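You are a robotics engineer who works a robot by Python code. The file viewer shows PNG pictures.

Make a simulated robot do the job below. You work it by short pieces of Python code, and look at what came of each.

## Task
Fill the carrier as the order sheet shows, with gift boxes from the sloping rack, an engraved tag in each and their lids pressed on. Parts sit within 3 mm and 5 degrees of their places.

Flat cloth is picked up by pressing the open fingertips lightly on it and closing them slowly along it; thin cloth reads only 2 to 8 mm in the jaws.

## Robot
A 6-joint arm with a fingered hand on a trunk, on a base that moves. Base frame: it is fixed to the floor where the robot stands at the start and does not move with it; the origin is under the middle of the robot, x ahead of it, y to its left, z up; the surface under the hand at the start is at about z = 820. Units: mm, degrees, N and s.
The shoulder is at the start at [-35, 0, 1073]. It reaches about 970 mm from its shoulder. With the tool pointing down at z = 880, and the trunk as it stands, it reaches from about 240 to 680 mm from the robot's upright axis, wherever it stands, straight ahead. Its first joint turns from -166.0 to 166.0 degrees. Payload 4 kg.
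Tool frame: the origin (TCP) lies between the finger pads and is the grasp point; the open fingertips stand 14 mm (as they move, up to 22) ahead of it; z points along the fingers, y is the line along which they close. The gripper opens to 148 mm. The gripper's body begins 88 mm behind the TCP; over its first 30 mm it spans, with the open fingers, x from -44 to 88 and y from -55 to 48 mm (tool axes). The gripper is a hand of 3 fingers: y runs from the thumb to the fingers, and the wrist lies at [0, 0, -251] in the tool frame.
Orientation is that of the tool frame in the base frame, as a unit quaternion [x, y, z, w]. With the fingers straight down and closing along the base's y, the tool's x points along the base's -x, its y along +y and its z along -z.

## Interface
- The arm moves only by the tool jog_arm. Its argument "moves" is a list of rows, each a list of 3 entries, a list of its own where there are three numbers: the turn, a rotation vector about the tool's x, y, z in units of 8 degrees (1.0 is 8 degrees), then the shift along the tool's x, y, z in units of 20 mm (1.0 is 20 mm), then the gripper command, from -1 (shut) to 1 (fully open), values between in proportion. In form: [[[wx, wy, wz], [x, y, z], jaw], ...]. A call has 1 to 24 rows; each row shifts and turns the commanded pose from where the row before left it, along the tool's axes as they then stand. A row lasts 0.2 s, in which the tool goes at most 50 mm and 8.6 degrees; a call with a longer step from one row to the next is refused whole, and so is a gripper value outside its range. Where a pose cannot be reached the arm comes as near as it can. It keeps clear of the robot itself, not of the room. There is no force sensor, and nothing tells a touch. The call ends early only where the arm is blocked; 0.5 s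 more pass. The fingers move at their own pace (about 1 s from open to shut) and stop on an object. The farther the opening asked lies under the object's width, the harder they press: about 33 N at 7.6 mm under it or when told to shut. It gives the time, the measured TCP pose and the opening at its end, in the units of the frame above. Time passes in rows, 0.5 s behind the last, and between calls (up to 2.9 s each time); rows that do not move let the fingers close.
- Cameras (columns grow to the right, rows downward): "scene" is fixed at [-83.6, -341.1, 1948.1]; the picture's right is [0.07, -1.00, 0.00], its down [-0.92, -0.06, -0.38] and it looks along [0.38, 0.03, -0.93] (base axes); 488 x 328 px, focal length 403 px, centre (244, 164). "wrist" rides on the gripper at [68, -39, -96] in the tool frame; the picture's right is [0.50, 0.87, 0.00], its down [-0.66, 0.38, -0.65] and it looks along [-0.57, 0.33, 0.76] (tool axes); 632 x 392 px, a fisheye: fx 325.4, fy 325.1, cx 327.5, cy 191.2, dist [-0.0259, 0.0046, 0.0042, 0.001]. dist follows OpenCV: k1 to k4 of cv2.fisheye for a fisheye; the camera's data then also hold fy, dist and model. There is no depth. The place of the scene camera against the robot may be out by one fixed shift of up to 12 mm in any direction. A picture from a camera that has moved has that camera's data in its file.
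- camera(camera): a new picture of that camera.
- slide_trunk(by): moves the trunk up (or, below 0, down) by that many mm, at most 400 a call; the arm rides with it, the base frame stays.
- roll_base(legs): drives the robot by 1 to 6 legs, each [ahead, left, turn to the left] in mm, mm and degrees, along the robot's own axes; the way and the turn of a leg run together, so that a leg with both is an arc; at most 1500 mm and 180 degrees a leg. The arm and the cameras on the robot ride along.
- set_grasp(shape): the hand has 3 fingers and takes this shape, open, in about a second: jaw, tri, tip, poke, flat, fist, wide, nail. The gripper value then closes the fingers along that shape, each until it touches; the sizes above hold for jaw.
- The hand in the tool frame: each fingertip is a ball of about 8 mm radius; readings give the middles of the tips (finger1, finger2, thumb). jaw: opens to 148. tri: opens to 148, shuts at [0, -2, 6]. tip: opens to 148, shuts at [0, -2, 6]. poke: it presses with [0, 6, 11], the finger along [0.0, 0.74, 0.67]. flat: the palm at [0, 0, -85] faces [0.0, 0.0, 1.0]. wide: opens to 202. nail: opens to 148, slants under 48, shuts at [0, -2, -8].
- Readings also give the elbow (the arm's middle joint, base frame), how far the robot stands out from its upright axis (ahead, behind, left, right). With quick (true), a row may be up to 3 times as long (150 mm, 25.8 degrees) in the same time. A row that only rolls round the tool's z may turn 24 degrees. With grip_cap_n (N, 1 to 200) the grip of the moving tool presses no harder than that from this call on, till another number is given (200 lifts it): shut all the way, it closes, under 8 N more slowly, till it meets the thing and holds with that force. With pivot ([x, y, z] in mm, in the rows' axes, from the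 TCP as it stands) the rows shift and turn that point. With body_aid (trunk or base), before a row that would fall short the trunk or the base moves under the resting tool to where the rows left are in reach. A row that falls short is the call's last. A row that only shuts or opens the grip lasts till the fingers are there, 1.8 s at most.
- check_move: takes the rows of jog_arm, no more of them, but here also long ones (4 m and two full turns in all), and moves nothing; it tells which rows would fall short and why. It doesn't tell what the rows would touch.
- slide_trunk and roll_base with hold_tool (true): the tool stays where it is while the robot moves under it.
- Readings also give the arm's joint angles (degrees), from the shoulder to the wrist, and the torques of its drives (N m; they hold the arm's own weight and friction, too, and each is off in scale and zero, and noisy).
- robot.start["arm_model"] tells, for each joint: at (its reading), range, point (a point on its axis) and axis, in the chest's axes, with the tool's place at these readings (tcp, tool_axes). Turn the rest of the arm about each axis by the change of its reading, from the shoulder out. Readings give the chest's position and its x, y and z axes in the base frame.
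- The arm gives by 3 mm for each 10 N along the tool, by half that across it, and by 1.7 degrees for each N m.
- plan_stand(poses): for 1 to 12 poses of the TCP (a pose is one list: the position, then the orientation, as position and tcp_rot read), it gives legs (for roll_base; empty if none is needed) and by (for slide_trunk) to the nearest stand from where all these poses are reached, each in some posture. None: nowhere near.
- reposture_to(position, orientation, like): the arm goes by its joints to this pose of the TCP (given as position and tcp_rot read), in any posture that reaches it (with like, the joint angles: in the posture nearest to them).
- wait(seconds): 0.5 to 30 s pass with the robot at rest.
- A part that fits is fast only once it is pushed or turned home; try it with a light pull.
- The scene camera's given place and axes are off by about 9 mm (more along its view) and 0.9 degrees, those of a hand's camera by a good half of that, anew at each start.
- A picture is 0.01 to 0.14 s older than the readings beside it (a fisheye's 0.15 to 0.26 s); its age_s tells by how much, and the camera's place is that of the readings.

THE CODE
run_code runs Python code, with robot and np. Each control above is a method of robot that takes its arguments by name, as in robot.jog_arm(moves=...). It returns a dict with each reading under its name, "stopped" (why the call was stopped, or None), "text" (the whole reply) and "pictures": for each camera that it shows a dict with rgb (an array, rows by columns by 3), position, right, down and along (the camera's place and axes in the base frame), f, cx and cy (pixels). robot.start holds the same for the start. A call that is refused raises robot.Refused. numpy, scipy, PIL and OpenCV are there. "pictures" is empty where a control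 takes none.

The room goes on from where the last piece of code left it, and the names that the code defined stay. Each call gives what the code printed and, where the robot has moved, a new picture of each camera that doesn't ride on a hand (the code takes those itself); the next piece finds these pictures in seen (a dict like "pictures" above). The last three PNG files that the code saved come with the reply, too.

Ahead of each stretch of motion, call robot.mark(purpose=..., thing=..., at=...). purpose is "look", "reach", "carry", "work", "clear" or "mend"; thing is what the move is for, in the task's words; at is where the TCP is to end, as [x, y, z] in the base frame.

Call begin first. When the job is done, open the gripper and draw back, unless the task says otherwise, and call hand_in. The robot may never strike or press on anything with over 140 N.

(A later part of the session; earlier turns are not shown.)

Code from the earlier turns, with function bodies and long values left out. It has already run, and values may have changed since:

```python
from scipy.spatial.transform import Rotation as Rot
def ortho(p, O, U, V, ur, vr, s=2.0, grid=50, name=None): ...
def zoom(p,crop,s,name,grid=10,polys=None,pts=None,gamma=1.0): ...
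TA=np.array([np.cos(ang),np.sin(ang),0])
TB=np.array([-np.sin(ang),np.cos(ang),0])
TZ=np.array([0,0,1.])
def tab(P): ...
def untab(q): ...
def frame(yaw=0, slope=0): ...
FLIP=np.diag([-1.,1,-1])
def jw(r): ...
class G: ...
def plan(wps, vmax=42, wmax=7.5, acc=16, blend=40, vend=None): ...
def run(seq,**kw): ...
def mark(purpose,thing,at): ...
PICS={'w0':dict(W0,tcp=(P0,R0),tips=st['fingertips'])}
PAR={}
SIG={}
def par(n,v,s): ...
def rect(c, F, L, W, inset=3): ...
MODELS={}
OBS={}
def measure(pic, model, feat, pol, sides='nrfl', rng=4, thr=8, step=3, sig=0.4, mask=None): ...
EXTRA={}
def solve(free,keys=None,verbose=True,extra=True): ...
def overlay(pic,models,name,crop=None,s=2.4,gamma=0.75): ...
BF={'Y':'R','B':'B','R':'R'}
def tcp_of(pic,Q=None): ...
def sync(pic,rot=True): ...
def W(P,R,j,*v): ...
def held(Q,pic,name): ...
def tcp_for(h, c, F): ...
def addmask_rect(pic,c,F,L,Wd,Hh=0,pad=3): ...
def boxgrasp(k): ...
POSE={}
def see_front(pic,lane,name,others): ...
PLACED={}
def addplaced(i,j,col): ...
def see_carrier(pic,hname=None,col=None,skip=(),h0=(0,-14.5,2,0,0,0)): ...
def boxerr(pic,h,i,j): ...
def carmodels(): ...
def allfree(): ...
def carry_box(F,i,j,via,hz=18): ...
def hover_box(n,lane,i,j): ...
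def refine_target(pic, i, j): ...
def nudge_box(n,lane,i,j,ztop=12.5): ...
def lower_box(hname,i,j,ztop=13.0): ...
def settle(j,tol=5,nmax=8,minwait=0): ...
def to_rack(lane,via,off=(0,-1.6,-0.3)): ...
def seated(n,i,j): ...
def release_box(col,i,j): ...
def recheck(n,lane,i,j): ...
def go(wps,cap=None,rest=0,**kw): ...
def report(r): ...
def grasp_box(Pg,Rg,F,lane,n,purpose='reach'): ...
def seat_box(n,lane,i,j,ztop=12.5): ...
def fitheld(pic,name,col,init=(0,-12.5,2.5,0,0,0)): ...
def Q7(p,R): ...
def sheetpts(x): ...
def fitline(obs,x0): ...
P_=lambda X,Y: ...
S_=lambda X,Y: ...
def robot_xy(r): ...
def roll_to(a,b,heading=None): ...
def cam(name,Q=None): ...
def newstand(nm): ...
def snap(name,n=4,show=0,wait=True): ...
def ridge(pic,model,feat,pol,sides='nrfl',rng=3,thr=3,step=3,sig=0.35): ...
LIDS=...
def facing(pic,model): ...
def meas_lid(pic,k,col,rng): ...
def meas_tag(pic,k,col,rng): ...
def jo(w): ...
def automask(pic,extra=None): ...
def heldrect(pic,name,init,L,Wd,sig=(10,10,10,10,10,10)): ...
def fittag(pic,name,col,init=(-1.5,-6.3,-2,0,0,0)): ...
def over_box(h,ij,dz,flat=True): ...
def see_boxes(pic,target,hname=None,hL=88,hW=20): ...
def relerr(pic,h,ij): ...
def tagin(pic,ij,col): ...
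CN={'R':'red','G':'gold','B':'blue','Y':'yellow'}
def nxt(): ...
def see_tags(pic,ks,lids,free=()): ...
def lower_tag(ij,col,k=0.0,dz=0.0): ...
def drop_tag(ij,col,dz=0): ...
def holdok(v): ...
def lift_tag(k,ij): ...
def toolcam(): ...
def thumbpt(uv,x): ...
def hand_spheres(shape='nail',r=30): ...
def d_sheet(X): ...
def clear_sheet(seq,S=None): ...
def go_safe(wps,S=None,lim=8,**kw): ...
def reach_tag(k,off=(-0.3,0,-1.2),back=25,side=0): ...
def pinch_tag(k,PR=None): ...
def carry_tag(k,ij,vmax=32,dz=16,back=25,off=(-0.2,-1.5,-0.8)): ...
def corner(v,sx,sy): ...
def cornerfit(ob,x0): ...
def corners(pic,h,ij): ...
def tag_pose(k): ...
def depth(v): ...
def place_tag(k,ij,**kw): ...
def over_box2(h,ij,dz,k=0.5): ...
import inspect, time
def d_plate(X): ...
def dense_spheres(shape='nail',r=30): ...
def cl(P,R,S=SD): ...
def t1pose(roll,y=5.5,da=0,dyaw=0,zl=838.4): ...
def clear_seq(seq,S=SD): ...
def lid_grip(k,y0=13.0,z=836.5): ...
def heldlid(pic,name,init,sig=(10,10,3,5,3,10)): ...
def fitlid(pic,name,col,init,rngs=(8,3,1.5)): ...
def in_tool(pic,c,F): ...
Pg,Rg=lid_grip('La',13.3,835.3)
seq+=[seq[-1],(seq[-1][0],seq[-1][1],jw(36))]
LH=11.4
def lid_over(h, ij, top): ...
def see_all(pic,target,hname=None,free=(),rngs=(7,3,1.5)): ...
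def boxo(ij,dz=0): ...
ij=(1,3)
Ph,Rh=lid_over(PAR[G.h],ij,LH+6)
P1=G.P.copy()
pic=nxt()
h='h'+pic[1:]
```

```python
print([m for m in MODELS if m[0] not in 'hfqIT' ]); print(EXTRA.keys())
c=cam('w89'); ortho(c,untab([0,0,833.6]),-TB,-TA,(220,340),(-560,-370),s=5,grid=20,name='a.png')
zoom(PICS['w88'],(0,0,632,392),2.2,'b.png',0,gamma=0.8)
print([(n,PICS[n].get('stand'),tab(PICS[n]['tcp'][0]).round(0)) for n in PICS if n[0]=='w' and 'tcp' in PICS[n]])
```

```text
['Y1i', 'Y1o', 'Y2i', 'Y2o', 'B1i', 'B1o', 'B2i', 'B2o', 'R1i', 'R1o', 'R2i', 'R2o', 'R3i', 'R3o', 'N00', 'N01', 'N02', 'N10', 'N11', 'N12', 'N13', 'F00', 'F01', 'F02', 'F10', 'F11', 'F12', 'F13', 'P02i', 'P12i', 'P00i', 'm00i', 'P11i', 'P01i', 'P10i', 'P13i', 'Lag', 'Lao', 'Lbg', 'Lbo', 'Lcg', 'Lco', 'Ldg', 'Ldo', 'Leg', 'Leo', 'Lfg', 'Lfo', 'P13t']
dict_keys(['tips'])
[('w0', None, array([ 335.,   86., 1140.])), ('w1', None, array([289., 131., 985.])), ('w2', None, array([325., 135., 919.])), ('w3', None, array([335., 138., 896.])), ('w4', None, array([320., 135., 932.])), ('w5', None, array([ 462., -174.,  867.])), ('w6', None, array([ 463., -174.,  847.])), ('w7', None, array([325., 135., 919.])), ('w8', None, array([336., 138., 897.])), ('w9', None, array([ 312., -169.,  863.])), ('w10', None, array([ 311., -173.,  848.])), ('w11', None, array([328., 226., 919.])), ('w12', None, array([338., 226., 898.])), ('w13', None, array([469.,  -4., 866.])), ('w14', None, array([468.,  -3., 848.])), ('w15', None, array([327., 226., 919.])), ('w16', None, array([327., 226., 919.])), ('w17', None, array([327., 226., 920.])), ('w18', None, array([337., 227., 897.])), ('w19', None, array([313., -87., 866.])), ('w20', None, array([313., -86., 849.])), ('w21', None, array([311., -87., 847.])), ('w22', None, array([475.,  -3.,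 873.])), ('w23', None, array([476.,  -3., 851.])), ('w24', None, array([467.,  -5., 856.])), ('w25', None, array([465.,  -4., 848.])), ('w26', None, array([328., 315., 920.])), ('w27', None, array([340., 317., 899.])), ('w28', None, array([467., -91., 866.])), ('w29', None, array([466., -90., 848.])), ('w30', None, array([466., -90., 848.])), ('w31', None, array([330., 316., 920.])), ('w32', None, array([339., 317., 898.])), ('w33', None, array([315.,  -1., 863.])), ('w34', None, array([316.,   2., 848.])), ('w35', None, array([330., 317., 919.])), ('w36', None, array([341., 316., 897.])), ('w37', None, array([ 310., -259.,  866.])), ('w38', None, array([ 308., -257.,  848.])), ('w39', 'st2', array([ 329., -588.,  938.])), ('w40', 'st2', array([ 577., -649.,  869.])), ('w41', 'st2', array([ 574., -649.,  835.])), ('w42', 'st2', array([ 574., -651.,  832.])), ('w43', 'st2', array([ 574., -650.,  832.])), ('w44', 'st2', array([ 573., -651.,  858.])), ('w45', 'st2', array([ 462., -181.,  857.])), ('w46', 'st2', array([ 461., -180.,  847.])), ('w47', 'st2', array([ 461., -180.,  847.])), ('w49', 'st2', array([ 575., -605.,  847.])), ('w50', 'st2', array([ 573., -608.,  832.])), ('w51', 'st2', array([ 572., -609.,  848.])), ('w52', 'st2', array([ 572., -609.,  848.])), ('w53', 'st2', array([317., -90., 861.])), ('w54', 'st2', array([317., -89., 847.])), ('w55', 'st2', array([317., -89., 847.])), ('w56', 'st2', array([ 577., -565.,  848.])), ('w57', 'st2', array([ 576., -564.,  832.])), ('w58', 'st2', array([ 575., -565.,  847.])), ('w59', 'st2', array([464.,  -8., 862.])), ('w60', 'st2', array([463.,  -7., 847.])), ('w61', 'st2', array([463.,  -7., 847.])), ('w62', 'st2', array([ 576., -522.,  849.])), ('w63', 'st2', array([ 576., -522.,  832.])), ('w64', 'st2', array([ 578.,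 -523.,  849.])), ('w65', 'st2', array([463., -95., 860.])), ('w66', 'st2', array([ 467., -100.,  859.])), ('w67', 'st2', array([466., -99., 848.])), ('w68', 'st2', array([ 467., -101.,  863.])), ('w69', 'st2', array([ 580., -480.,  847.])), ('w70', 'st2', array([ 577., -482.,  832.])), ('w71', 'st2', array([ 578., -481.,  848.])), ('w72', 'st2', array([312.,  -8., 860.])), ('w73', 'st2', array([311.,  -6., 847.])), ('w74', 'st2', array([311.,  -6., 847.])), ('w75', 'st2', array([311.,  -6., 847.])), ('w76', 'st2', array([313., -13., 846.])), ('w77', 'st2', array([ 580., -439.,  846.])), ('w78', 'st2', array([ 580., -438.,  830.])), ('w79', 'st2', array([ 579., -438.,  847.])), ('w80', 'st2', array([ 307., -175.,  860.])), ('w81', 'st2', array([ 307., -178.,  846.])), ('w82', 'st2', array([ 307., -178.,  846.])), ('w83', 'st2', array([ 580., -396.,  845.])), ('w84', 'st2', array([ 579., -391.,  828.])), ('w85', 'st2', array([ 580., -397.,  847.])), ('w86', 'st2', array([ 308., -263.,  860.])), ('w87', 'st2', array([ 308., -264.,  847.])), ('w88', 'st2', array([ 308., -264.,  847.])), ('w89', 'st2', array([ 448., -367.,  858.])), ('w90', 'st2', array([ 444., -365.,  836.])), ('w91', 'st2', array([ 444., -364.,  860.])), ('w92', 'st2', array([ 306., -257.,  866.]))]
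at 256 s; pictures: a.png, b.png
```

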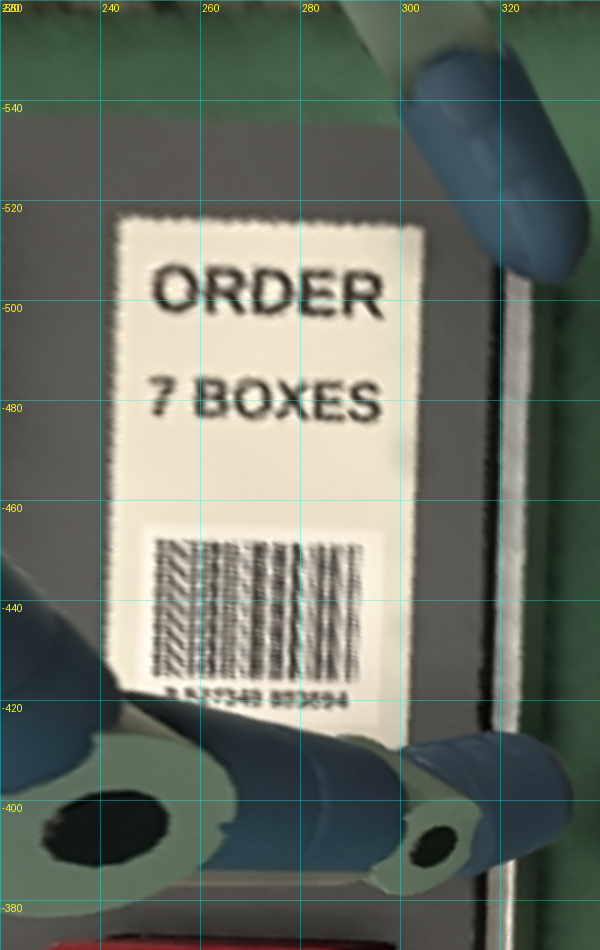

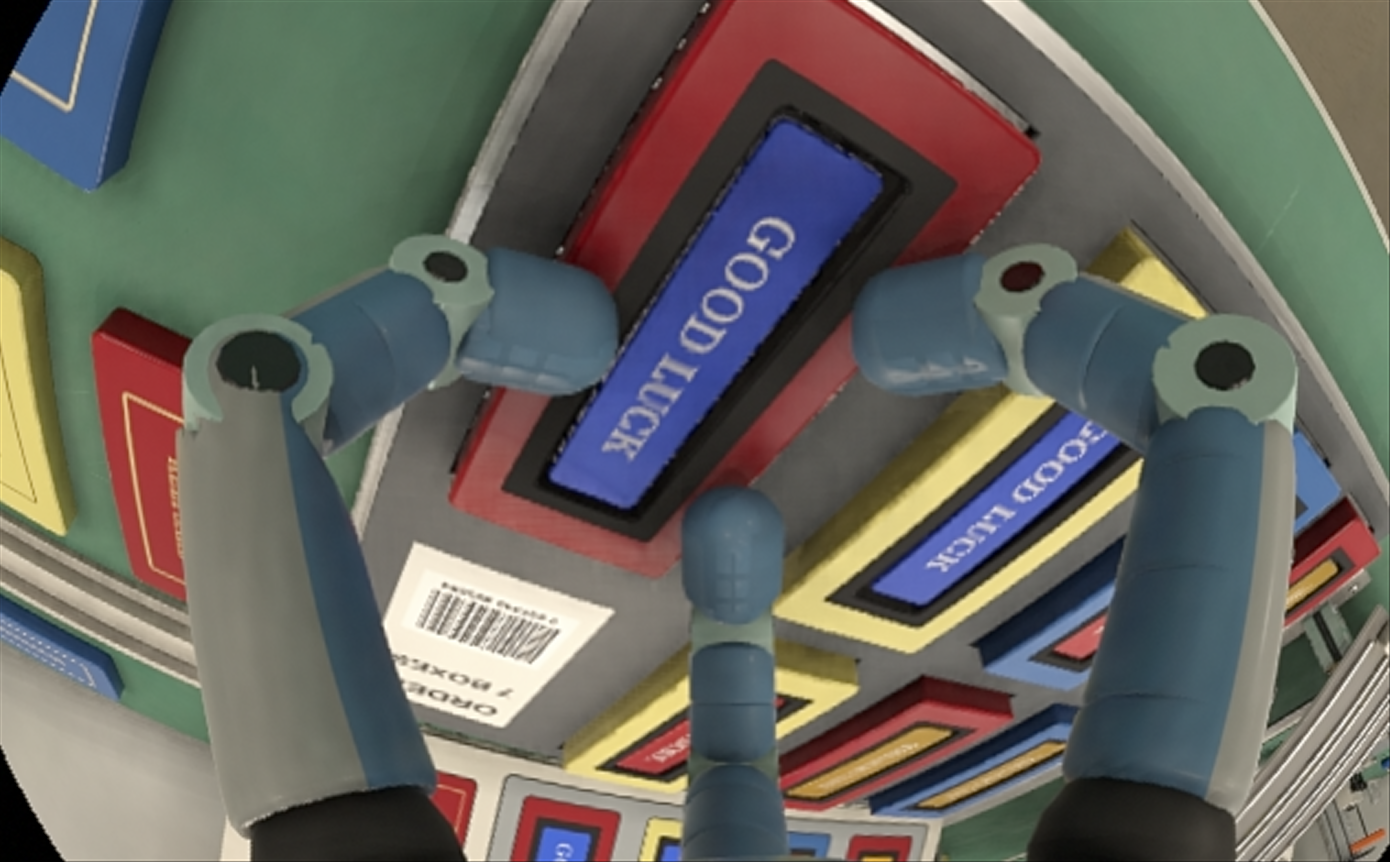

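```python
par('lab',[462,-272.5,833.8,-1.5,108,60.5],[3,3,.4,.5,3,3])
MODELS['lab']=lambda Q:rect(untab(Q['lab'][:3]),frame(Q['lab'][3]),*Q['lab'][4:6],2)
def occl(pic):
    # hide what stands over the label's edges: boxes nearer to the camera
    m0=PICS[pic]['mask'].copy()
    for k in PLACED:
        c,F=POSE['P%d%d'%k](PAR)
        if ((c-cam(pic)['position'])@cam(pic)['along'])>20: addmask_rect(pic,c+TZ*(2.5 if k in G.lidded else 0),F,131,58,11,1)
    return m0
def meas_lab(pic,rng):
    m0=occl(pic); measure(pic,'lab','lum',1,rng=rng,thr=15); PICS[pic]['mask']=m0
BP=['w47','w55','w61','w68','w76','w82','w88','w89','w92']
t0=time.time()
for rng in(4,1.5):
    for p in BP:
        meas_lab(p,rng)
        if p in('w82','w88','w92','w47'):
            for k in('Le','Lb'): meas_lid(p,k,LIDS[k][1],rng)
        if p=='w88': meas_lid(p,'La','R',rng)
        if p=='w89':
            for k in PLACED: measure(p,'P%d%di'%k,BF[PLACED[k]],-1,rng=rng,thr=10)
    keys=[k for k in OBS if k[0] in BP and (k[1] in('lab','Lag','Lbg','Leg') or (k[1][0]=='P' and k[1][-1]=='i'))]+[('w39','Leg'),('w39','Lbg'),('w39','Lag')]
    before={k:PAR['P%d%d'%k].copy() for k in PLACED}
    solve(['e_'+p for p in BP]+['lab','La','Lb','Le']+['P%d%d'%k for k in PLACED],keys,extra=False,verbose=rng<2)
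print(time.time()-t0)
sync('w92'); relerr('w92',G.h,(1,3))
for k,s,e,sg in G.res:
    if k[0] in('w92','w88'): print(k,s,len(e),np.median(e).round(2),end='; ')
overlay('w92',['lab','Leg','Lbg','P12i','P02i','P11i','P01i','P00i','P10i'],'a.png',None,2.2)
```

```text
e_w47 [-1.04 -0.41 -0.36 -0.05  0.04 -0.05] +- [0.19 0.19 0.1  0.04 0.04 0.05]
e_w55 [ 0.16 -1.03 -0.28 -0.02 -0.04  0.11] +- [0.18 0.19 0.1  0.03 0.03 0.04]
e_w61 [-2.08 -1.21  0.55 -0.06  0.03  0.04] +- [0.22 0.22 0.15 0.06 0.07 0.06]
e_w68 [-1.67 -1.07 -0.13  0.01 -0.1  -0.06] +- [0.18 0.19 0.12 0.04 0.05 0.05]
e_w76 [ 0.04 -0.45  0.18 -0.03 -0.02 -0.05] +- [0.2  0.2  0.12 0.03 0.04 0.04]
e_w82 [-0.13 -1.   -0.15 -0.03  0.   -0.01] +- [0.16 0.18 0.1  0.03 0.03 0.04]
e_w88 [-0.23 -0.16  0.42  0.13 -0.13 -0.1 ] +- [0.12 0.17 0.1  0.02 0.03 0.03]
e_w89 [-0.24 -0.5  -0.99 -0.01  0.09  0.05] +- [0.15 0.15 0.11 0.03 0.05 0.04]
e_w92 [ 0.13 -1.48  0.15 -0.06 -0.1  -0.04] +- [0.14 0.18 0.12 0.02 0.03 0.03]
lab [ 459.43 -273.57  834.86   -1.82  110.07   59.97] +- [0.19 0.13 0.08 0.09 0.21 0.09]
La [ 444.57 -377.38   -1.1 ] +- [0.1 0.1 0.1]
Lb [ 438.24 -466.93   -3.57] +- [0.1  0.1  0.14]
Le [ 268.7  -418.87  -10.15] +- [0.11 0.26 0.37]
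P02 [ 0.42  1.64 -0.29] +- [0.16 0.15 0.07]
P12 [ 0.42  0.41 -0.3 ] +- [0.15 0.15 0.08]
P11 [ 1.23  2.17 -0.26] +- [0.17 0.16 0.08]
P00 [ 0.16 -0.29  0.14] +- [0.19 0.17 0.07]
P01 [ 0.48 -0.17 -0.31] +- [0.17 0.15 0.08]
P10 [ 1.28 -0.14 -0.21] +- [0.19 0.18 0.09]
P13 [ 0.47  1.14 -0.25] +- [0.12 0.14 0.08]
n 4037 median |e| 0.09986796778990133 outl 0.00024770869457517957
22.360727787017822
true-cmd [ 0.16  1.12 -0.86] [0.01 0.23 0.15]  reading-cmd [-0.78 -1.26 -1.74]
held in box [ 0.13  1.37 17.66] [0.61 0.09 0.27] tcp above 21.27
('w88', 'P02i') n 4 -0.21; ('w88', 'P02i') r 15 -0.03; ('w88', 'P02i') f 10 -0.15; ('w88', 'P02i') l 5 -0.07; ('w88', 'P12i') r 43 0.0; ('w88', 'P12i') f 13 0.01; ('w88', 'P12i') l 34 -0.03; ('w88', 'P11i') r 11 -0.18; ('w88', 'P11i') f 7 -0.01; ('w88', 'P00i') r 24 -0.02; ('w88', 'P00i') f 5 -0.16; ('w88', 'P00i') l 20 -0.24; ('w88', 'P01i') n 8 -0.16; ('w88', 'P01i') r 20 -0.04; ('w88', 'P01i') f 4 -0.17; ('w88', 'P01i') l 25 -0.09; ('w88', 'P10i') n 3 -0.14; ('w88', 'P10i') r 7 -0.05; ('w88', 'P10i') l 10 -0.22; ('w88', 'P13i') n 31 0.0; ('w88', 'P13i') r 52 0.26; ('w88', 'P13i') f 21 -0.09; ('w88', 'P13i') l 53 0.1; ('w92', 'P02i') r 20 -0.05; ('w92', 'P02i') f 10 -0.11; ('w92', 'P02i') l 4 -0.14; ('w92', 'P12i') r 30 0.07; ('w92', 'P12i') f 13 -0.09; ('w92', 'P12i') l 33 -0.1; ('w92', 'P11i') r 12 -0.07; ('w92', 'P11i') f 7 0.08; ('w92', 'P00i') r 24 -0.13; ('w92', 'P00i') f 5 -0.15; ('w92', 'P00i') l 17 -0.29; ('w92', 'P01i') n 8 -0.07; ('w92', 'P01i') r 18 -0.17; ('w92', 'P01i') f 3 -0.22; ('w92', 'P01i') l 25 0.04; ('w92', 'P10i') n 4 -0.07; ('w92', 'P10i') r 3 -0.27; ('w92', 'P10i') l 8 0.04; ('w88', 'lab') n 30 0.08; ('w88', 'lab') r 7 -0.19; ('w88', 'lab') f 14 -0.05; ('w88', 'lab') l 23 0.09; ('w88', 'Leg') f 9 0.01; ('w88', 'Leg')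 l 17 0.07; ('w88', 'Lbg') f 3 0.04; ('w88', 'Lbg') l 19 0.09; ('w88', 'Lag') r 25 0.19; ('w88', 'Lag') f 3 0.31; ('w92', 'lab') r 15 0.01; ('w92', 'lab') f 17 -0.0; ('w92', 'lab') l 22 0.07; ('w92', 'Leg') f 12 -0.09; ('w92', 'Leg') l 11 -0.0; ('w92', 'Lbg') n 5 -0.05; ('w92', 'Lbg') r 3 -0.03; ('w92', 'Lbg') f 8 0.15; ('w92', 'Lbg') l 26 0.01;
at 256 s; pictures: a.png
```

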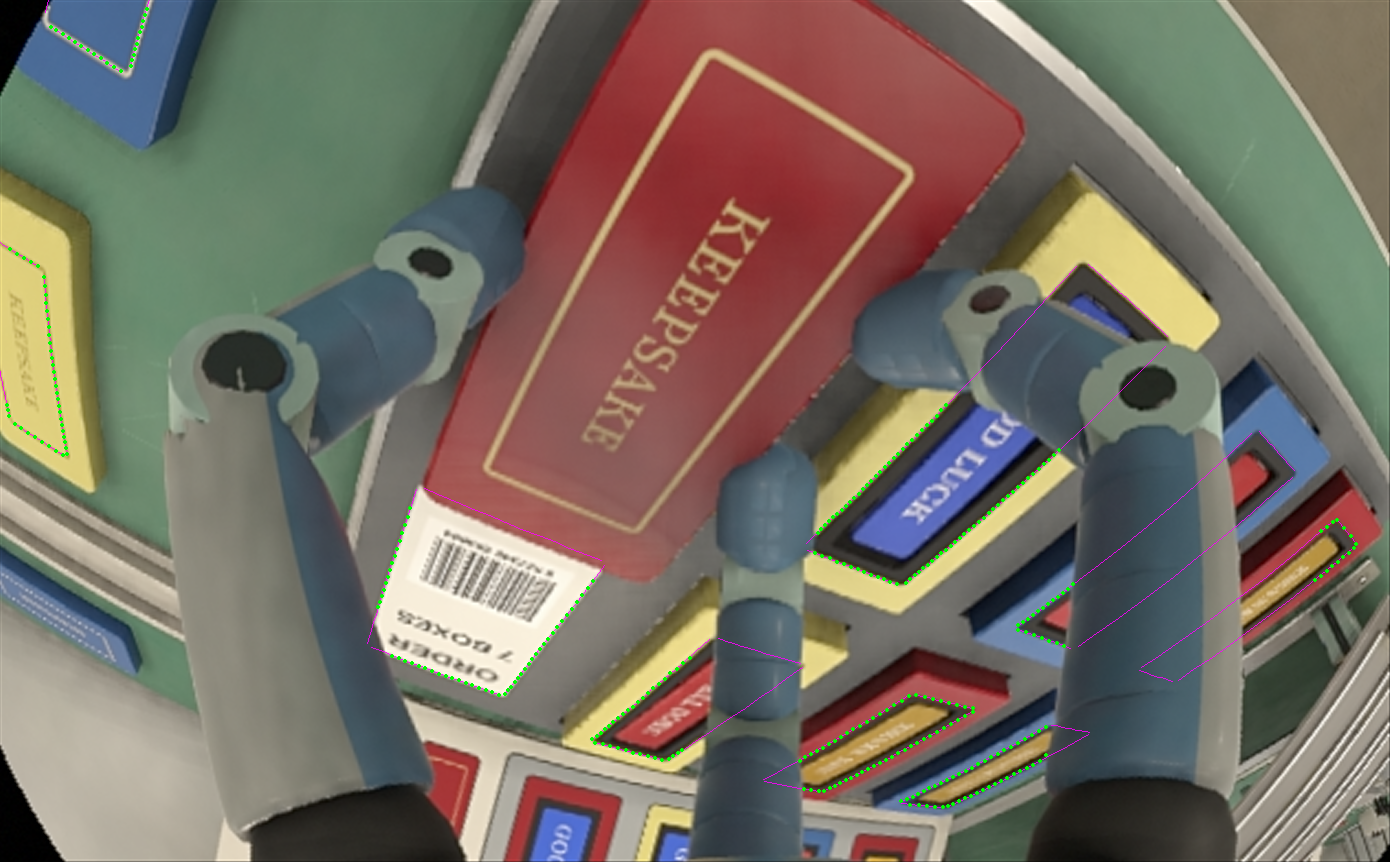

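```python
def see_all(pic,target,hname=None,free=(),rngs=(7,3,1.5),skip=()):
    automask(pic)
    if hname: addmask_rect(pic,*held(PAR,pic,hname),132,60,12,3)
    cam(pic); old=SIG['e_'+pic].copy(); SIG['e_'+pic]=old*2.5
    ks=[k for k in PLACED if k not in G.lidded and k not in skip]; ds=['D%d%d'%k for k in G.lidded if 'D%d%d'%k in PAR and k not in skip]
    for rng in rngs:
        for k in ks: measure(pic,'P%d%di'%k,BF[PLACED[k]],-1,rng=rng,thr=10)
        for d in ds: meas_lid(pic,d,PLACED[(int(d[1]),int(d[2]))],rng)
        for k in G.loose:
            if k!='Lf': meas_lid(pic,k,LIDS[k][1],rng)
        meas_lab(pic,rng)
        ms=['P%d%di'%k for k in ks]+[d+'g' for d in ds]+[k+'g' for k in G.loose if k!='Lf']+['lab']
        solve(['e_'+pic]+list(free),[(pic,m) for m in ms],extra=False,verbose=False)
    SIG['e_'+pic]=old; G.ms=ms
    print('e',PAR['e_'+pic],{m:sum(len(q) for s,q,_ in OBS[(pic,m)]) for m in ms if OBS[(pic,m)]},'med',np.median(np.abs(np.concatenate([a[2] for a in G.res]))).round(2)); sync(pic)
def look_lid(ij,col,show=True):
    pic=nxt(); snap(pic); h='h'+pic[1:]; fitlid(pic,h,col,PAR[G.h],(5,3,1.5)); G.h=h; see_all(pic,ij,h,skip=[ij]); e=relerr(pic,h,ij); G.pic=pic
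    print('grip',G.last['grip_width'],G.last['fingertips'],'tau',G.last['joint torques'])
    if show: overlay(pic,[h+'g']+G.ms,'a.png',None,2.0)
    return e
P1,R1=lid_over(PAR[G.h],ij,LH+1.2)
go([W(P1,R1,G.j,4)],vmax=4,acc=6,wmax=3)
look_lid(ij,'R')
```

```text
t 256.6  tab [ 306.72 -257.01  860.8 ] err [-0.31  0.   -1.23] grip 65.2 [[20.5, 19.4, 3.4], [-20.0, 20.5, 2.6], [0.3, -48.1, 6.9]] tau [-0.07, -11.84, -0.56, -2.59, -0.21, -0.09, -0.1]
h93 [ -1.69 -13.02   3.87  -1.83  -0.21   0.28] +- [0.09 0.07 0.25 0.5  0.23 0.09]
n 181 median |e| 0.020641757820469554 outl 0.0
[('n', 30), ('r', 67), ('f', 20), ('l', 64)]
e [-0.5  -0.44  0.53 -0.01 -0.05 -0.02] {'P02i': 33, 'P12i': 80, 'P11i': 16, 'P00i': 44, 'P01i': 55, 'P10i': 19, 'Lbg': 43, 'Leg': 29, 'lab': 57} med 0.08
true-cmd [-0.85  1.15 -0.17] [ 0.19  0.08 -0.07]  reading-cmd [-0.35  0.1  -1.23]
held in box [-1.11  0.21 13.24] [ 0.27 -0.19 -0.18] tcp above 16.76
grip 65.2 [[20.5, 19.4, 3.4], [-20.0, 20.5, 2.6], [0.3, -48.1, 6.9]] tau [0.34, -11.36, -0.55, -3.02, -0.13, 0.01, -0.16]
at 257 s; pictures: scene, a.png
```

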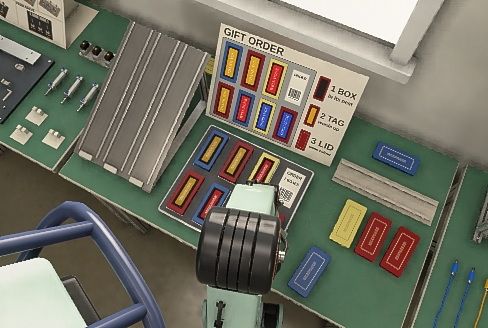

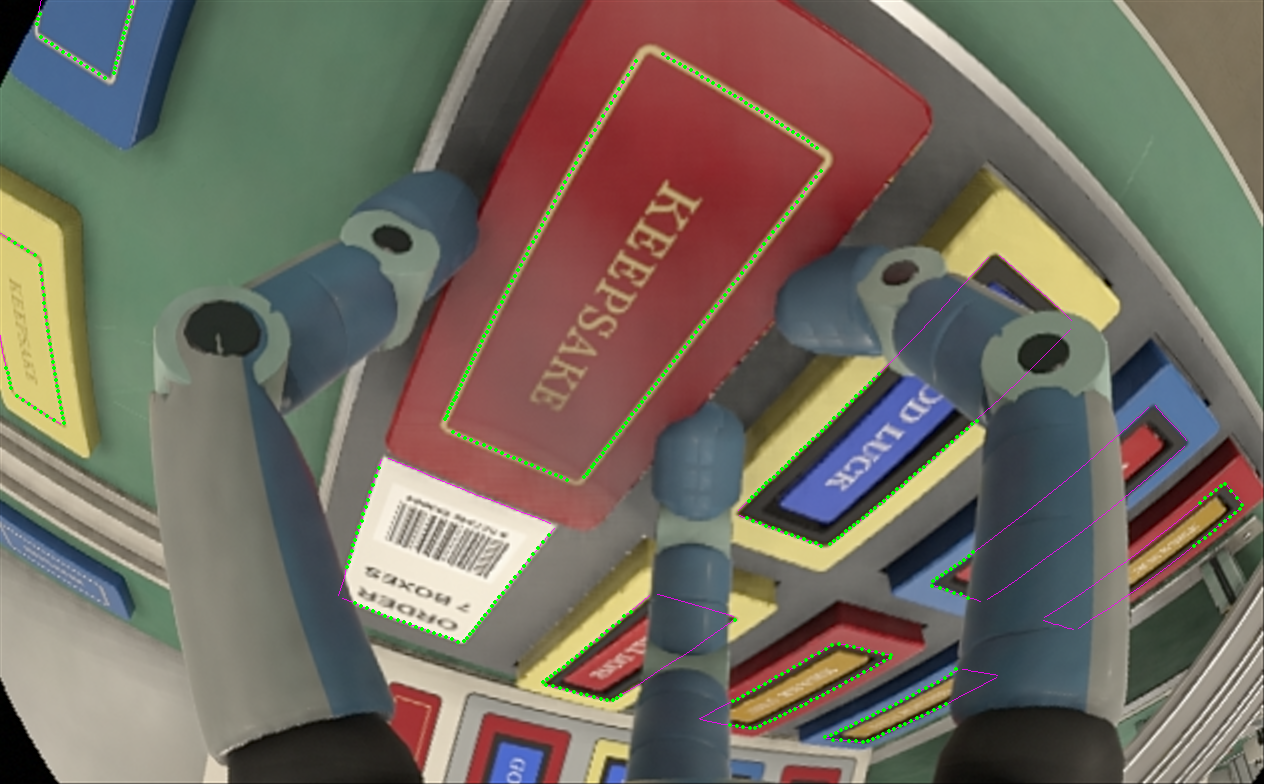

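```python
mark('work','red lid',lid_over(PAR[G.h],ij,2)[0])
seq=[W(*lid_over(PAR[G.h],ij,t),G.j) for t in(12.4,11.0,9.0,7.0,6.0)]
run(seq)
look_lid(ij,'R')
```

```text
t 258.3  tab [ 307.67 -256.93  854.  ] err [-0.44  0.32 -0.74] grip 65.2 [[20.5, 19.4, 3.4], [-20.0, 20.5, 2.6], [0.3, -48.1, 6.9]] tau [0.36, -11.85, -0.77, -2.66, -0.15, -0.02, -0.13]
h94 [ -1.69 -13.02   3.86  -1.86  -0.24   0.27] +- [0.09 0.07 0.25 0.5  0.23 0.09]
n 181 median |e| 0.02036250847828884 outl 0.0
[('n', 30), ('r', 67), ('f', 20), ('l', 64)]
e [-0.27 -0.26 -0.74  0.04 -0.06 -0.09] {'P02i': 31, 'P12i': 86, 'P11i': 11, 'P00i': 43, 'P01i': 56, 'P10i': 27, 'Lbg': 37, 'Leg': 26, 'lab': 84} med 0.08
true-cmd [-0.27  0.98  0.3 ] [-0.21  0.1  -0.25]  reading-cmd [-0.53  0.28 -0.64]
held in box [ 0.55 -0.17  6.57] [-0.37 -0.03 -0.17] tcp above 9.93
grip 65.2 [[20.5, 19.4, 3.4], [-20.0, 20.5, 2.6], [0.3, -48.1, 6.9]] tau [0.43, -11.99, -0.41, -2.73, -0.14, 0.01, -0.13]
at 259 s; pictures: scene, a.png
```

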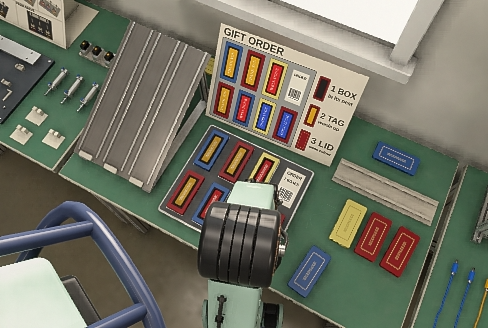

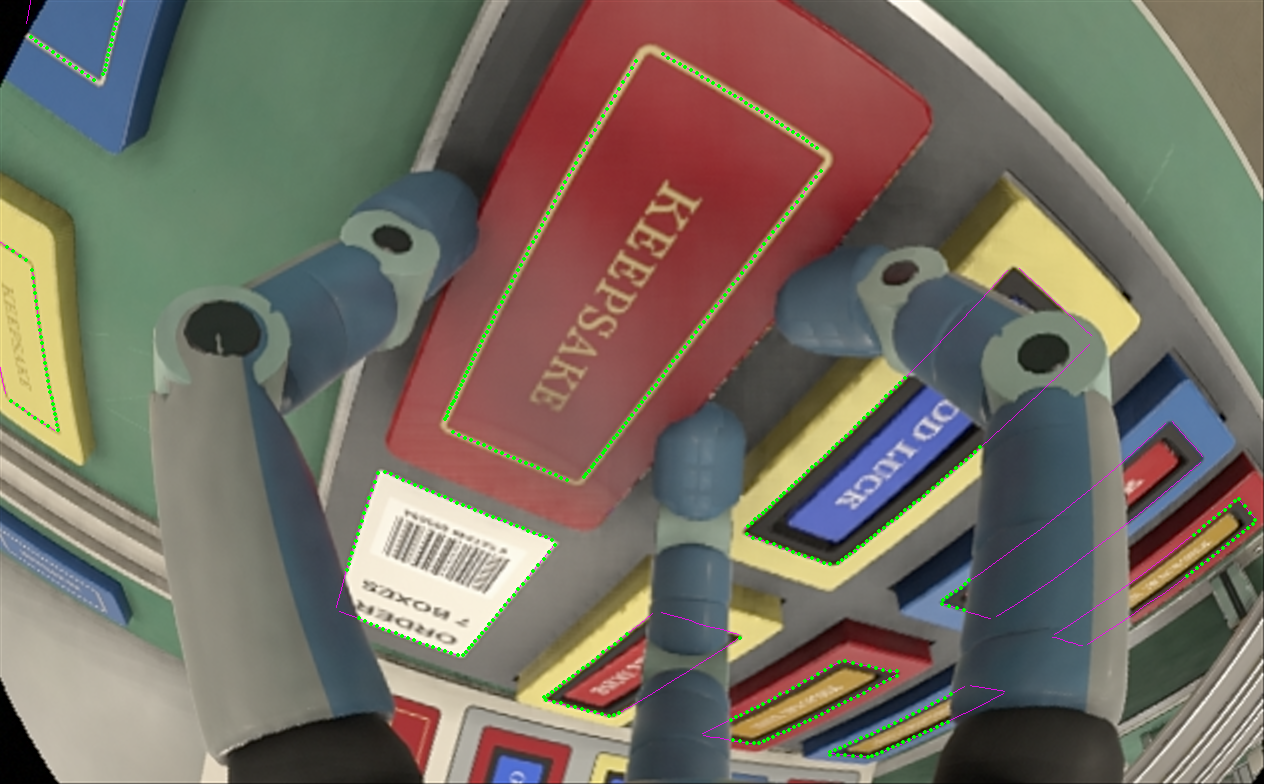

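```python
P0=G.P.copy()
run([(P0-TZ*d-TA*0.3,G.R,G.j) for d in(1.8,3.5,5.0)])
look_lid(ij,'R',show=False); zoom(PICS[G.pic],(100,0,560,330),2.4,'a.png',0,gamma=0.75)
```

```text
t 259.8  tab [ 307.83 -257.29  850.9 ] err [ 0.02 -0.05  1.16] grip 65.2 [[20.5, 19.4, 3.4], [-20.0, 20.5, 2.6], [0.3, -48.1, 6.9]] tau [0.76, -11.23, -0.51, -2.43, -0.11, -0.14, -0.18]
h95 [ -1.58 -13.11   3.64  -2.16  -0.15   0.14] +- [0.09 0.06 0.25 0.5  0.23 0.09]
n 181 median |e| 0.01893089919358504 outl 0.0
[('n', 30), ('r', 67), ('f', 20), ('l', 64)]
e [-0.06  0.59  0.23  0.01  0.01 -0.02] {'P02i': 32, 'P12i': 87, 'P11i': 9, 'P00i': 43, 'P01i': 56, 'P10i': 28, 'Lbg': 33, 'Leg': 27, 'lab': 82} med 0.09
true-cmd [0.09 1.14 0.79] [-0.15  0.12 -0.27]  reading-cmd [ 0.02 -0.05  1.06]
held in box [ 0.49 -0.09  2.28] [-0.02  0.09 -0.07] tcp above 5.42
grip 65.2 [[20.5, 19.4, 3.4], [-20.0, 20.5, 2.6], [0.3, -48.1, 6.9]] tau [0.47, -11.63, -0.52, -2.74, -0.19, -0.04, -0.16]
at 260 s; pictures: scene, a.png
```

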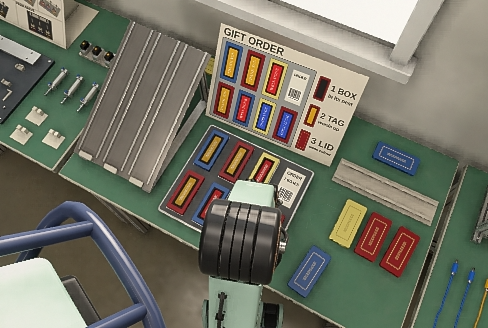

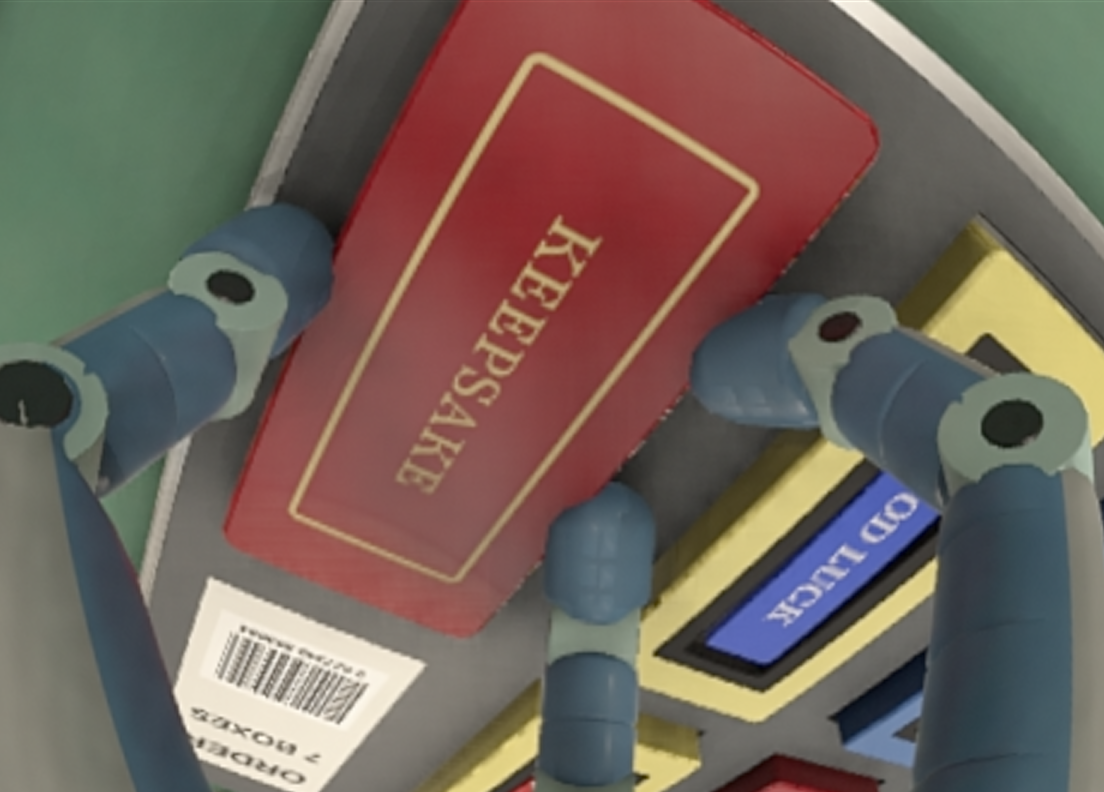

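```python
P0=G.P.copy()
run([(P0-TZ*d,G.R,G.j) for d in(1.7,3.4,5.0)])
look_lid(ij,'R',show=False); zoom(PICS[G.pic],(100,0,560,330),2.4,'a.png',0,gamma=0.75)
```

```text
t 261.2  tab [ 307.14 -258.47  847.6 ] err [-0.67 -1.22  2.86] grip 65.4 [[20.4, 20.3, 1.2], [-18.8, 20.8, 1.6], [0.3, -48.1, 6.9]] tau [-0.19, -8.38, -0.59, -1.61, -0.12, -0.25, -0.14]
h96 [ -1.54 -13.13   1.18  -2.54  -0.08   0.21] +- [0.09 0.06 0.24 0.49 0.22 0.09]
n 182 median |e| 0.02400565749045252 outl 0.0
[('n', 30), ('r', 68), ('f', 20), ('l', 64)]
e [-0.02 -0.66 -0.43  0.01 -0.18 -0.01] {'P02i': 32, 'P12i': 90, 'P11i': 14, 'P00i': 42, 'P01i': 56, 'P10i': 26, 'Lbg': 33, 'Leg': 26, 'lab': 80} med 0.08
true-cmd [0.13 1.08 3.2 ] [-0.45  0.06 -0.21]  reading-cmd [-0.67 -1.22  2.76]
held in box [ 0.52 -0.08  2.22] [ 0.06  0.09 -0.07] tcp above 2.83
grip 65.5 [[20.4, 20.3, 1.2], [-18.8, 20.8, 1.6], [0.3, -48.1, 6.9]] tau [0.35, -9.03, -0.64, -1.48, -0.14, -0.22, -0.11]
at 262 s; pictures: scene, a.png
```

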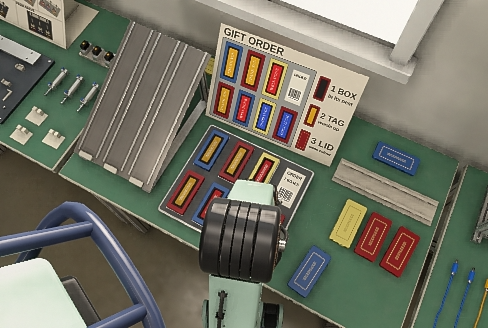

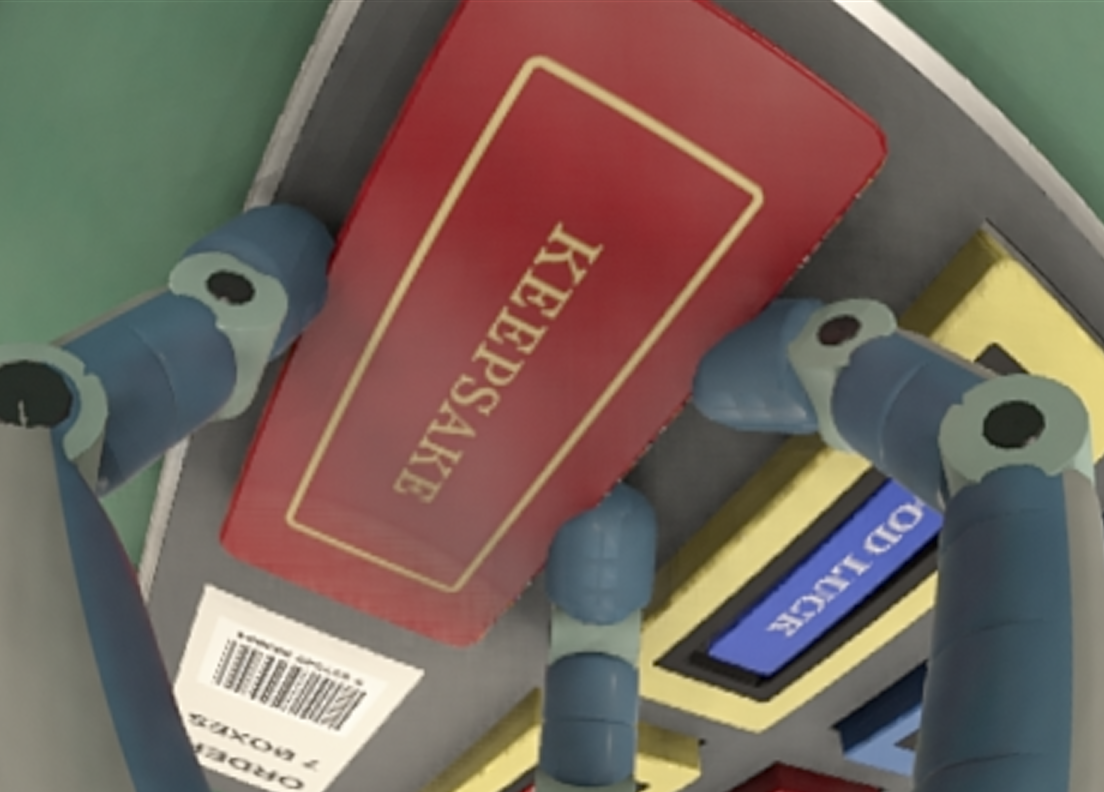

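```python
P0=G.P.copy(); j0=G.j
run([(P0+TZ*2.2,G.R,j0),(P0+TZ*4.4,G.R,j0),(P0+TZ*4.4,G.R,jw(57))])
settle(jw(57),minwait=0.4)
pic=nxt(); snap(pic,wait=False)
def add_D(ij):
    nm='D%d%d'%ij; par(nm,[0,0,2.2,0,0,0],[3,3,3,3,2,3])
    def ps(Q):
        c,F=POSE['P%d%d'%ij](Q); d=Q[nm]; return c+F@d[:3],F@Rot.from_rotvec(np.radians(d[3:])).as_matrix()
    POSE[nm]=ps; MODELS[nm+'g']=lambda Q:rect(*ps(Q),*Q['lid'][2:4],3); MODELS[nm+'o']=lambda Q:rect(*ps(Q),*Q['lid'][0:2],4)
    if ij not in G.lidded: G.lidded.append(ij)
    return nm
def lid_on(pic,ij):
    nm='D%d%d'%ij
    if nm not in PAR: add_D(ij)
    see_all(pic,ij,skip=[ij])
    for rng in(6,3,1.5):
        meas_lid(pic,nm,PLACED[ij],rng); solve([nm],[(pic,nm+'g')],extra=False,verbose=rng<2)
    return PAR[nm]
lid_on(pic,ij); overlay(pic,['D13g','D13o'],'a.png',(100,0,560,330),2.4)
```

```text
t 263.5  tab [ 307.04 -256.98  850.3 ] err [-0.77  0.26  1.16] grip 106.7 [[55.7, 31.3, 5.0], [-57.7, 29.3, 4.7], [-0.1, -57.4, 5.7]] tau [0.69, -9.38, -0.54, -1.66, -0.28, 0.12, -0.15]
  t 264.3 101.2 [[49.3, 27.9, 6.6], [-49.7, 29.0, 4.8], [-0.1, -57.4, 5.7]] dz 1.7
  t 264.8 97.3 [[48.2, 26.7, 6.1], [-48.0, 28.1, 5.4], [-0.1, -57.4, 5.7]] dz 1.5
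e [-0.14 -0.69  0.54 -0.   -0.06 -0.07] {'P02i': 35, 'P12i': 108, 'P11i': 19, 'P00i': 48, 'P01i': 61, 'P10i': 28, 'Lbg': 33, 'Leg': 26, 'lab': 81} med 0.09
true-cmd [0.51 1.57 1.62] [ 0.26 -0.11 -0.26]  reading-cmd [0.03 0.18 1.46]
D13 [ 0.53 -0.54  2.3   0.    0.11 -0.25] +- [0.09 0.06 0.25 0.49 0.22 0.09]
n 181 median |e| 0.021784217040016388 outl 0.0
at 265 s; pictures: scene, a.png
```

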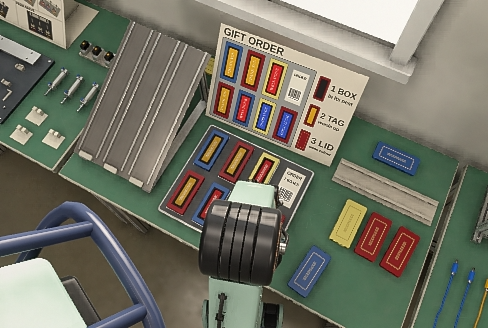

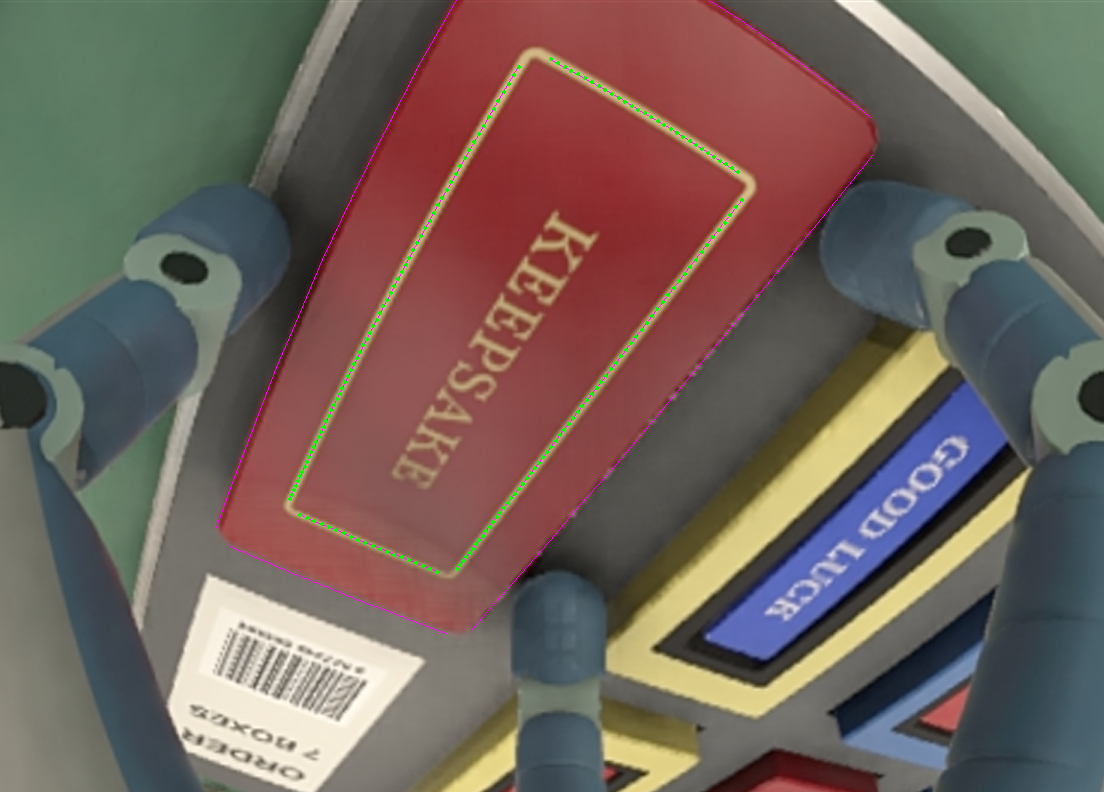

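```python
def press_lid(ij,over=11,show=True):
    c,F=POSE['D%d%d'%ij](PAR); Fb=POSE['P%d%d'%ij](PAR)[1]; R=Fb@FLIP; c=c.copy(); c[2]=POSE['P%d%d'%ij](PAR)[0][2]+2.3
    G.off=G.off*[1,1,0]+TZ*(-0.5)
    zc=14.8; j=G.j; P0=G.P.copy(); top=W(c+TZ*(zc+8),R,-1)
    mark('work',CN[PLACED[ij]]+' lid',c+TZ*(zc-2))
    hi=P0.copy(); hi[2]=top[0][2]-2
    seq=[(P0+(hi-P0)*t,G.R,j) for t in(0.2,0.6,1.0)]
    seq+=[(hi+(top[0]-hi)*t,top[1],j+(-1-j)*s) for t,s in((0.3,0.35),(0.7,0.7),(1.0,1.0))]
    seq+=[W(c+TZ*(zc+d),R,-1) for d in(6,3.5,1,-2,-5,-8)+tuple(np.arange(-11,-over-0.01,-3))]
    seq+=[seq[-1]]
    r=run(seq)
    print('give %.1f'%(r['position'][2]-G.P[2]),'tcp over lid %.1f'%(r['position'][2]-c[2]))
    return r
tau0=np.array(G.last['joint torques'])
r=press_lid((1,3))
pic=nxt(); snap(pic,wait=False); lid_on(pic,ij); overlay(pic,['D13g','D13o'],'a.png',(100,0,560,330),2.4)
```

```text
t 268.1  tab [ 308.47 -271.3   860.8 ] err [-0.14  0.11  9.09] grip 4.5 [[9.6, 6.2, 5.4], [-9.9, 5.1, 5.2], [-0.5, -3.8, 5.1]] tau [-0.09, -0.2, -0.53, 2.3, 0.15, -0.04, -0.17]
give 9.1 tcp over lid 13.4
e [-0.74  0.3  -0.18 -0.1  -0.06  0.05] {'P02i': 34, 'P12i': 51, 'P00i': 30, 'P01i': 65, 'P10i': 23, 'Lbg': 54, 'Leg': 33, 'lab': 56} med 0.07
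true-cmd [0.45 1.5  9.35] [ 0.16 -0.2  -0.1 ]  reading-cmd [-0.14  0.11  9.09]
D13 [ 0.48 -0.44  2.07 -0.1   0.15 -0.22] +- [0.11 0.19 0.36 0.78 0.29 0.22]
n 77 median |e| 0.012683427597276057 outl 0.0
at 268 s; pictures: scene, a.png
```

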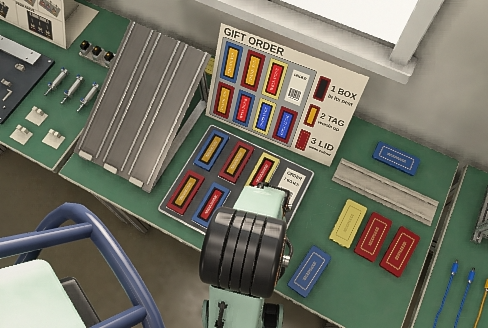

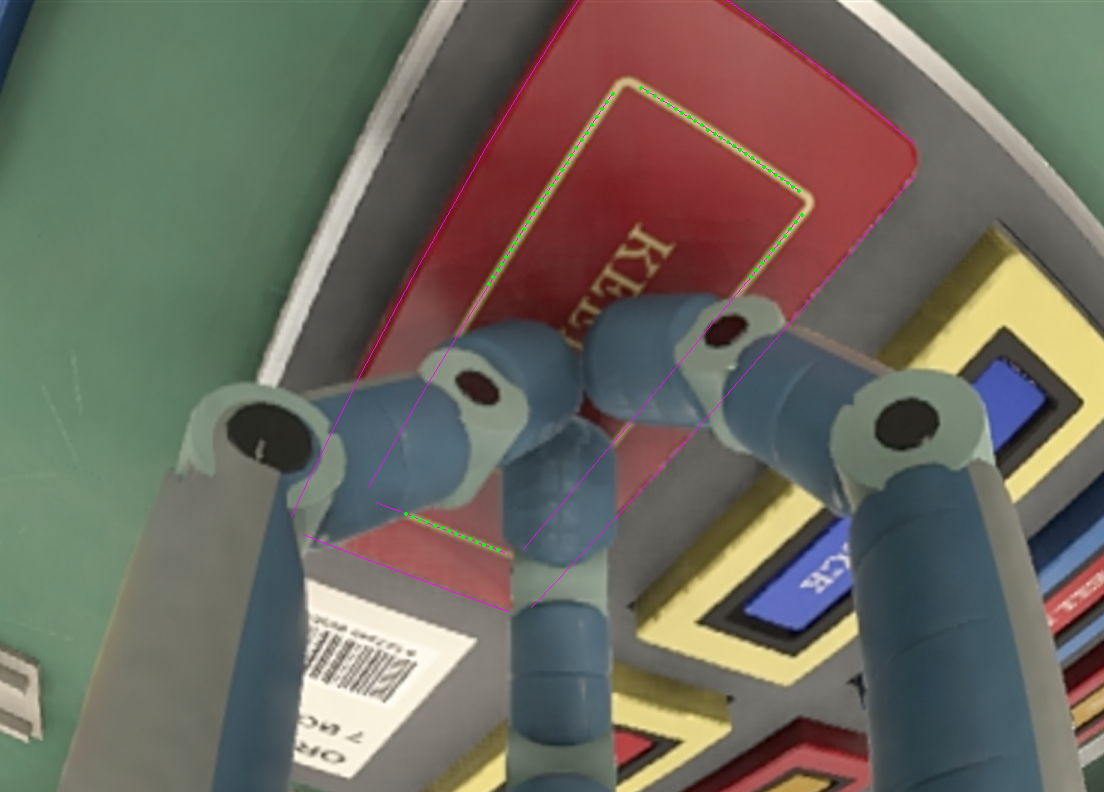

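```python
c,F=POSE['D13'](PAR); R=F@FLIP; G.off=untab((0.4,1.4,-0.3)); G.offR=np.eye(3)
R=POSE['P13'](PAR)[1]@FLIP
Pg=c+F[:,1]*13.3; Pg[2]=852.0
mark('work','red lid',Pg)
P0=G.P.copy(); hi=W(Pg+TZ*17,R,0)[0]
seq=[(P0+TZ*d,G.R,-1) for d in(4,9,15)]
Pa=seq[-1][0]
seq+=[(Pa+(hi-Pa)*t,R,-1+(jw(56)+1)*s) for t,s in((0.35,0.4),(0.7,0.8),(1.0,1.0),(1.0,1.0))]
seq+=[W(Pg+TZ*d,R,jw(56)) for d in(15,11,6,2,0,0)]+[W(Pg,R,jw(38))]
run(seq,grip_cap_n=15)
pic=nxt(); snap(pic); h='h'+pic[1:]; fitlid(pic,h,'R',in_tool(pic,c,F)); G.h=h; see_all(pic,ij,h,skip=[ij]); relerr(pic,h,ij); print(G.last['fingertips'])
zoom(PICS[pic],(100,0,560,330),2.4,'a.png',0,gamma=0.75)
```

```text
t 272.1  tab [ 308.41 -258.13  851.5 ] err [-0.71 -0.29 -0.8 ] grip 67.7 [[24.0, 21.3, 3.1], [-25.2, 22.5, 2.3], [0.8, -47.8, 5.9]] tau [0.16, -12.09, -0.55, -2.85, -0.2, 0.0, -0.11]
h99 [ -0.93 -12.45   4.11  -1.    -0.17   0.32] +- [0.09 0.07 0.26 0.49 0.24 0.1 ]
n 181 median |e| 0.021075924320232732 outl 0.0
[('n', 29), ('r', 68), ('f', 20), ('l', 64)]
e [-1.11  1.13 -0.23  0.05 -0.08 -0.03] {'P02i': 32, 'P12i': 88, 'P11i': 13, 'P00i': 43, 'P01i': 56, 'P10i': 24, 'Lbg': 33, 'Leg': 25, 'lab': 81} med 0.09
true-cmd [-0.59  1.74 -0.42] [-0.11  0.26  0.12]  reading-cmd [-0.71 -0.29 -0.7 ]
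held in box [0.47 0.71 2.68] [ 0.88  0.09 -0.2 ] tcp above 6.77
[[21.9, 22.4, 4.2], [-22.4, 21.4, 2.9], [0.8, -47.8, 5.9]]
at 273 s; pictures: scene, a.png
```

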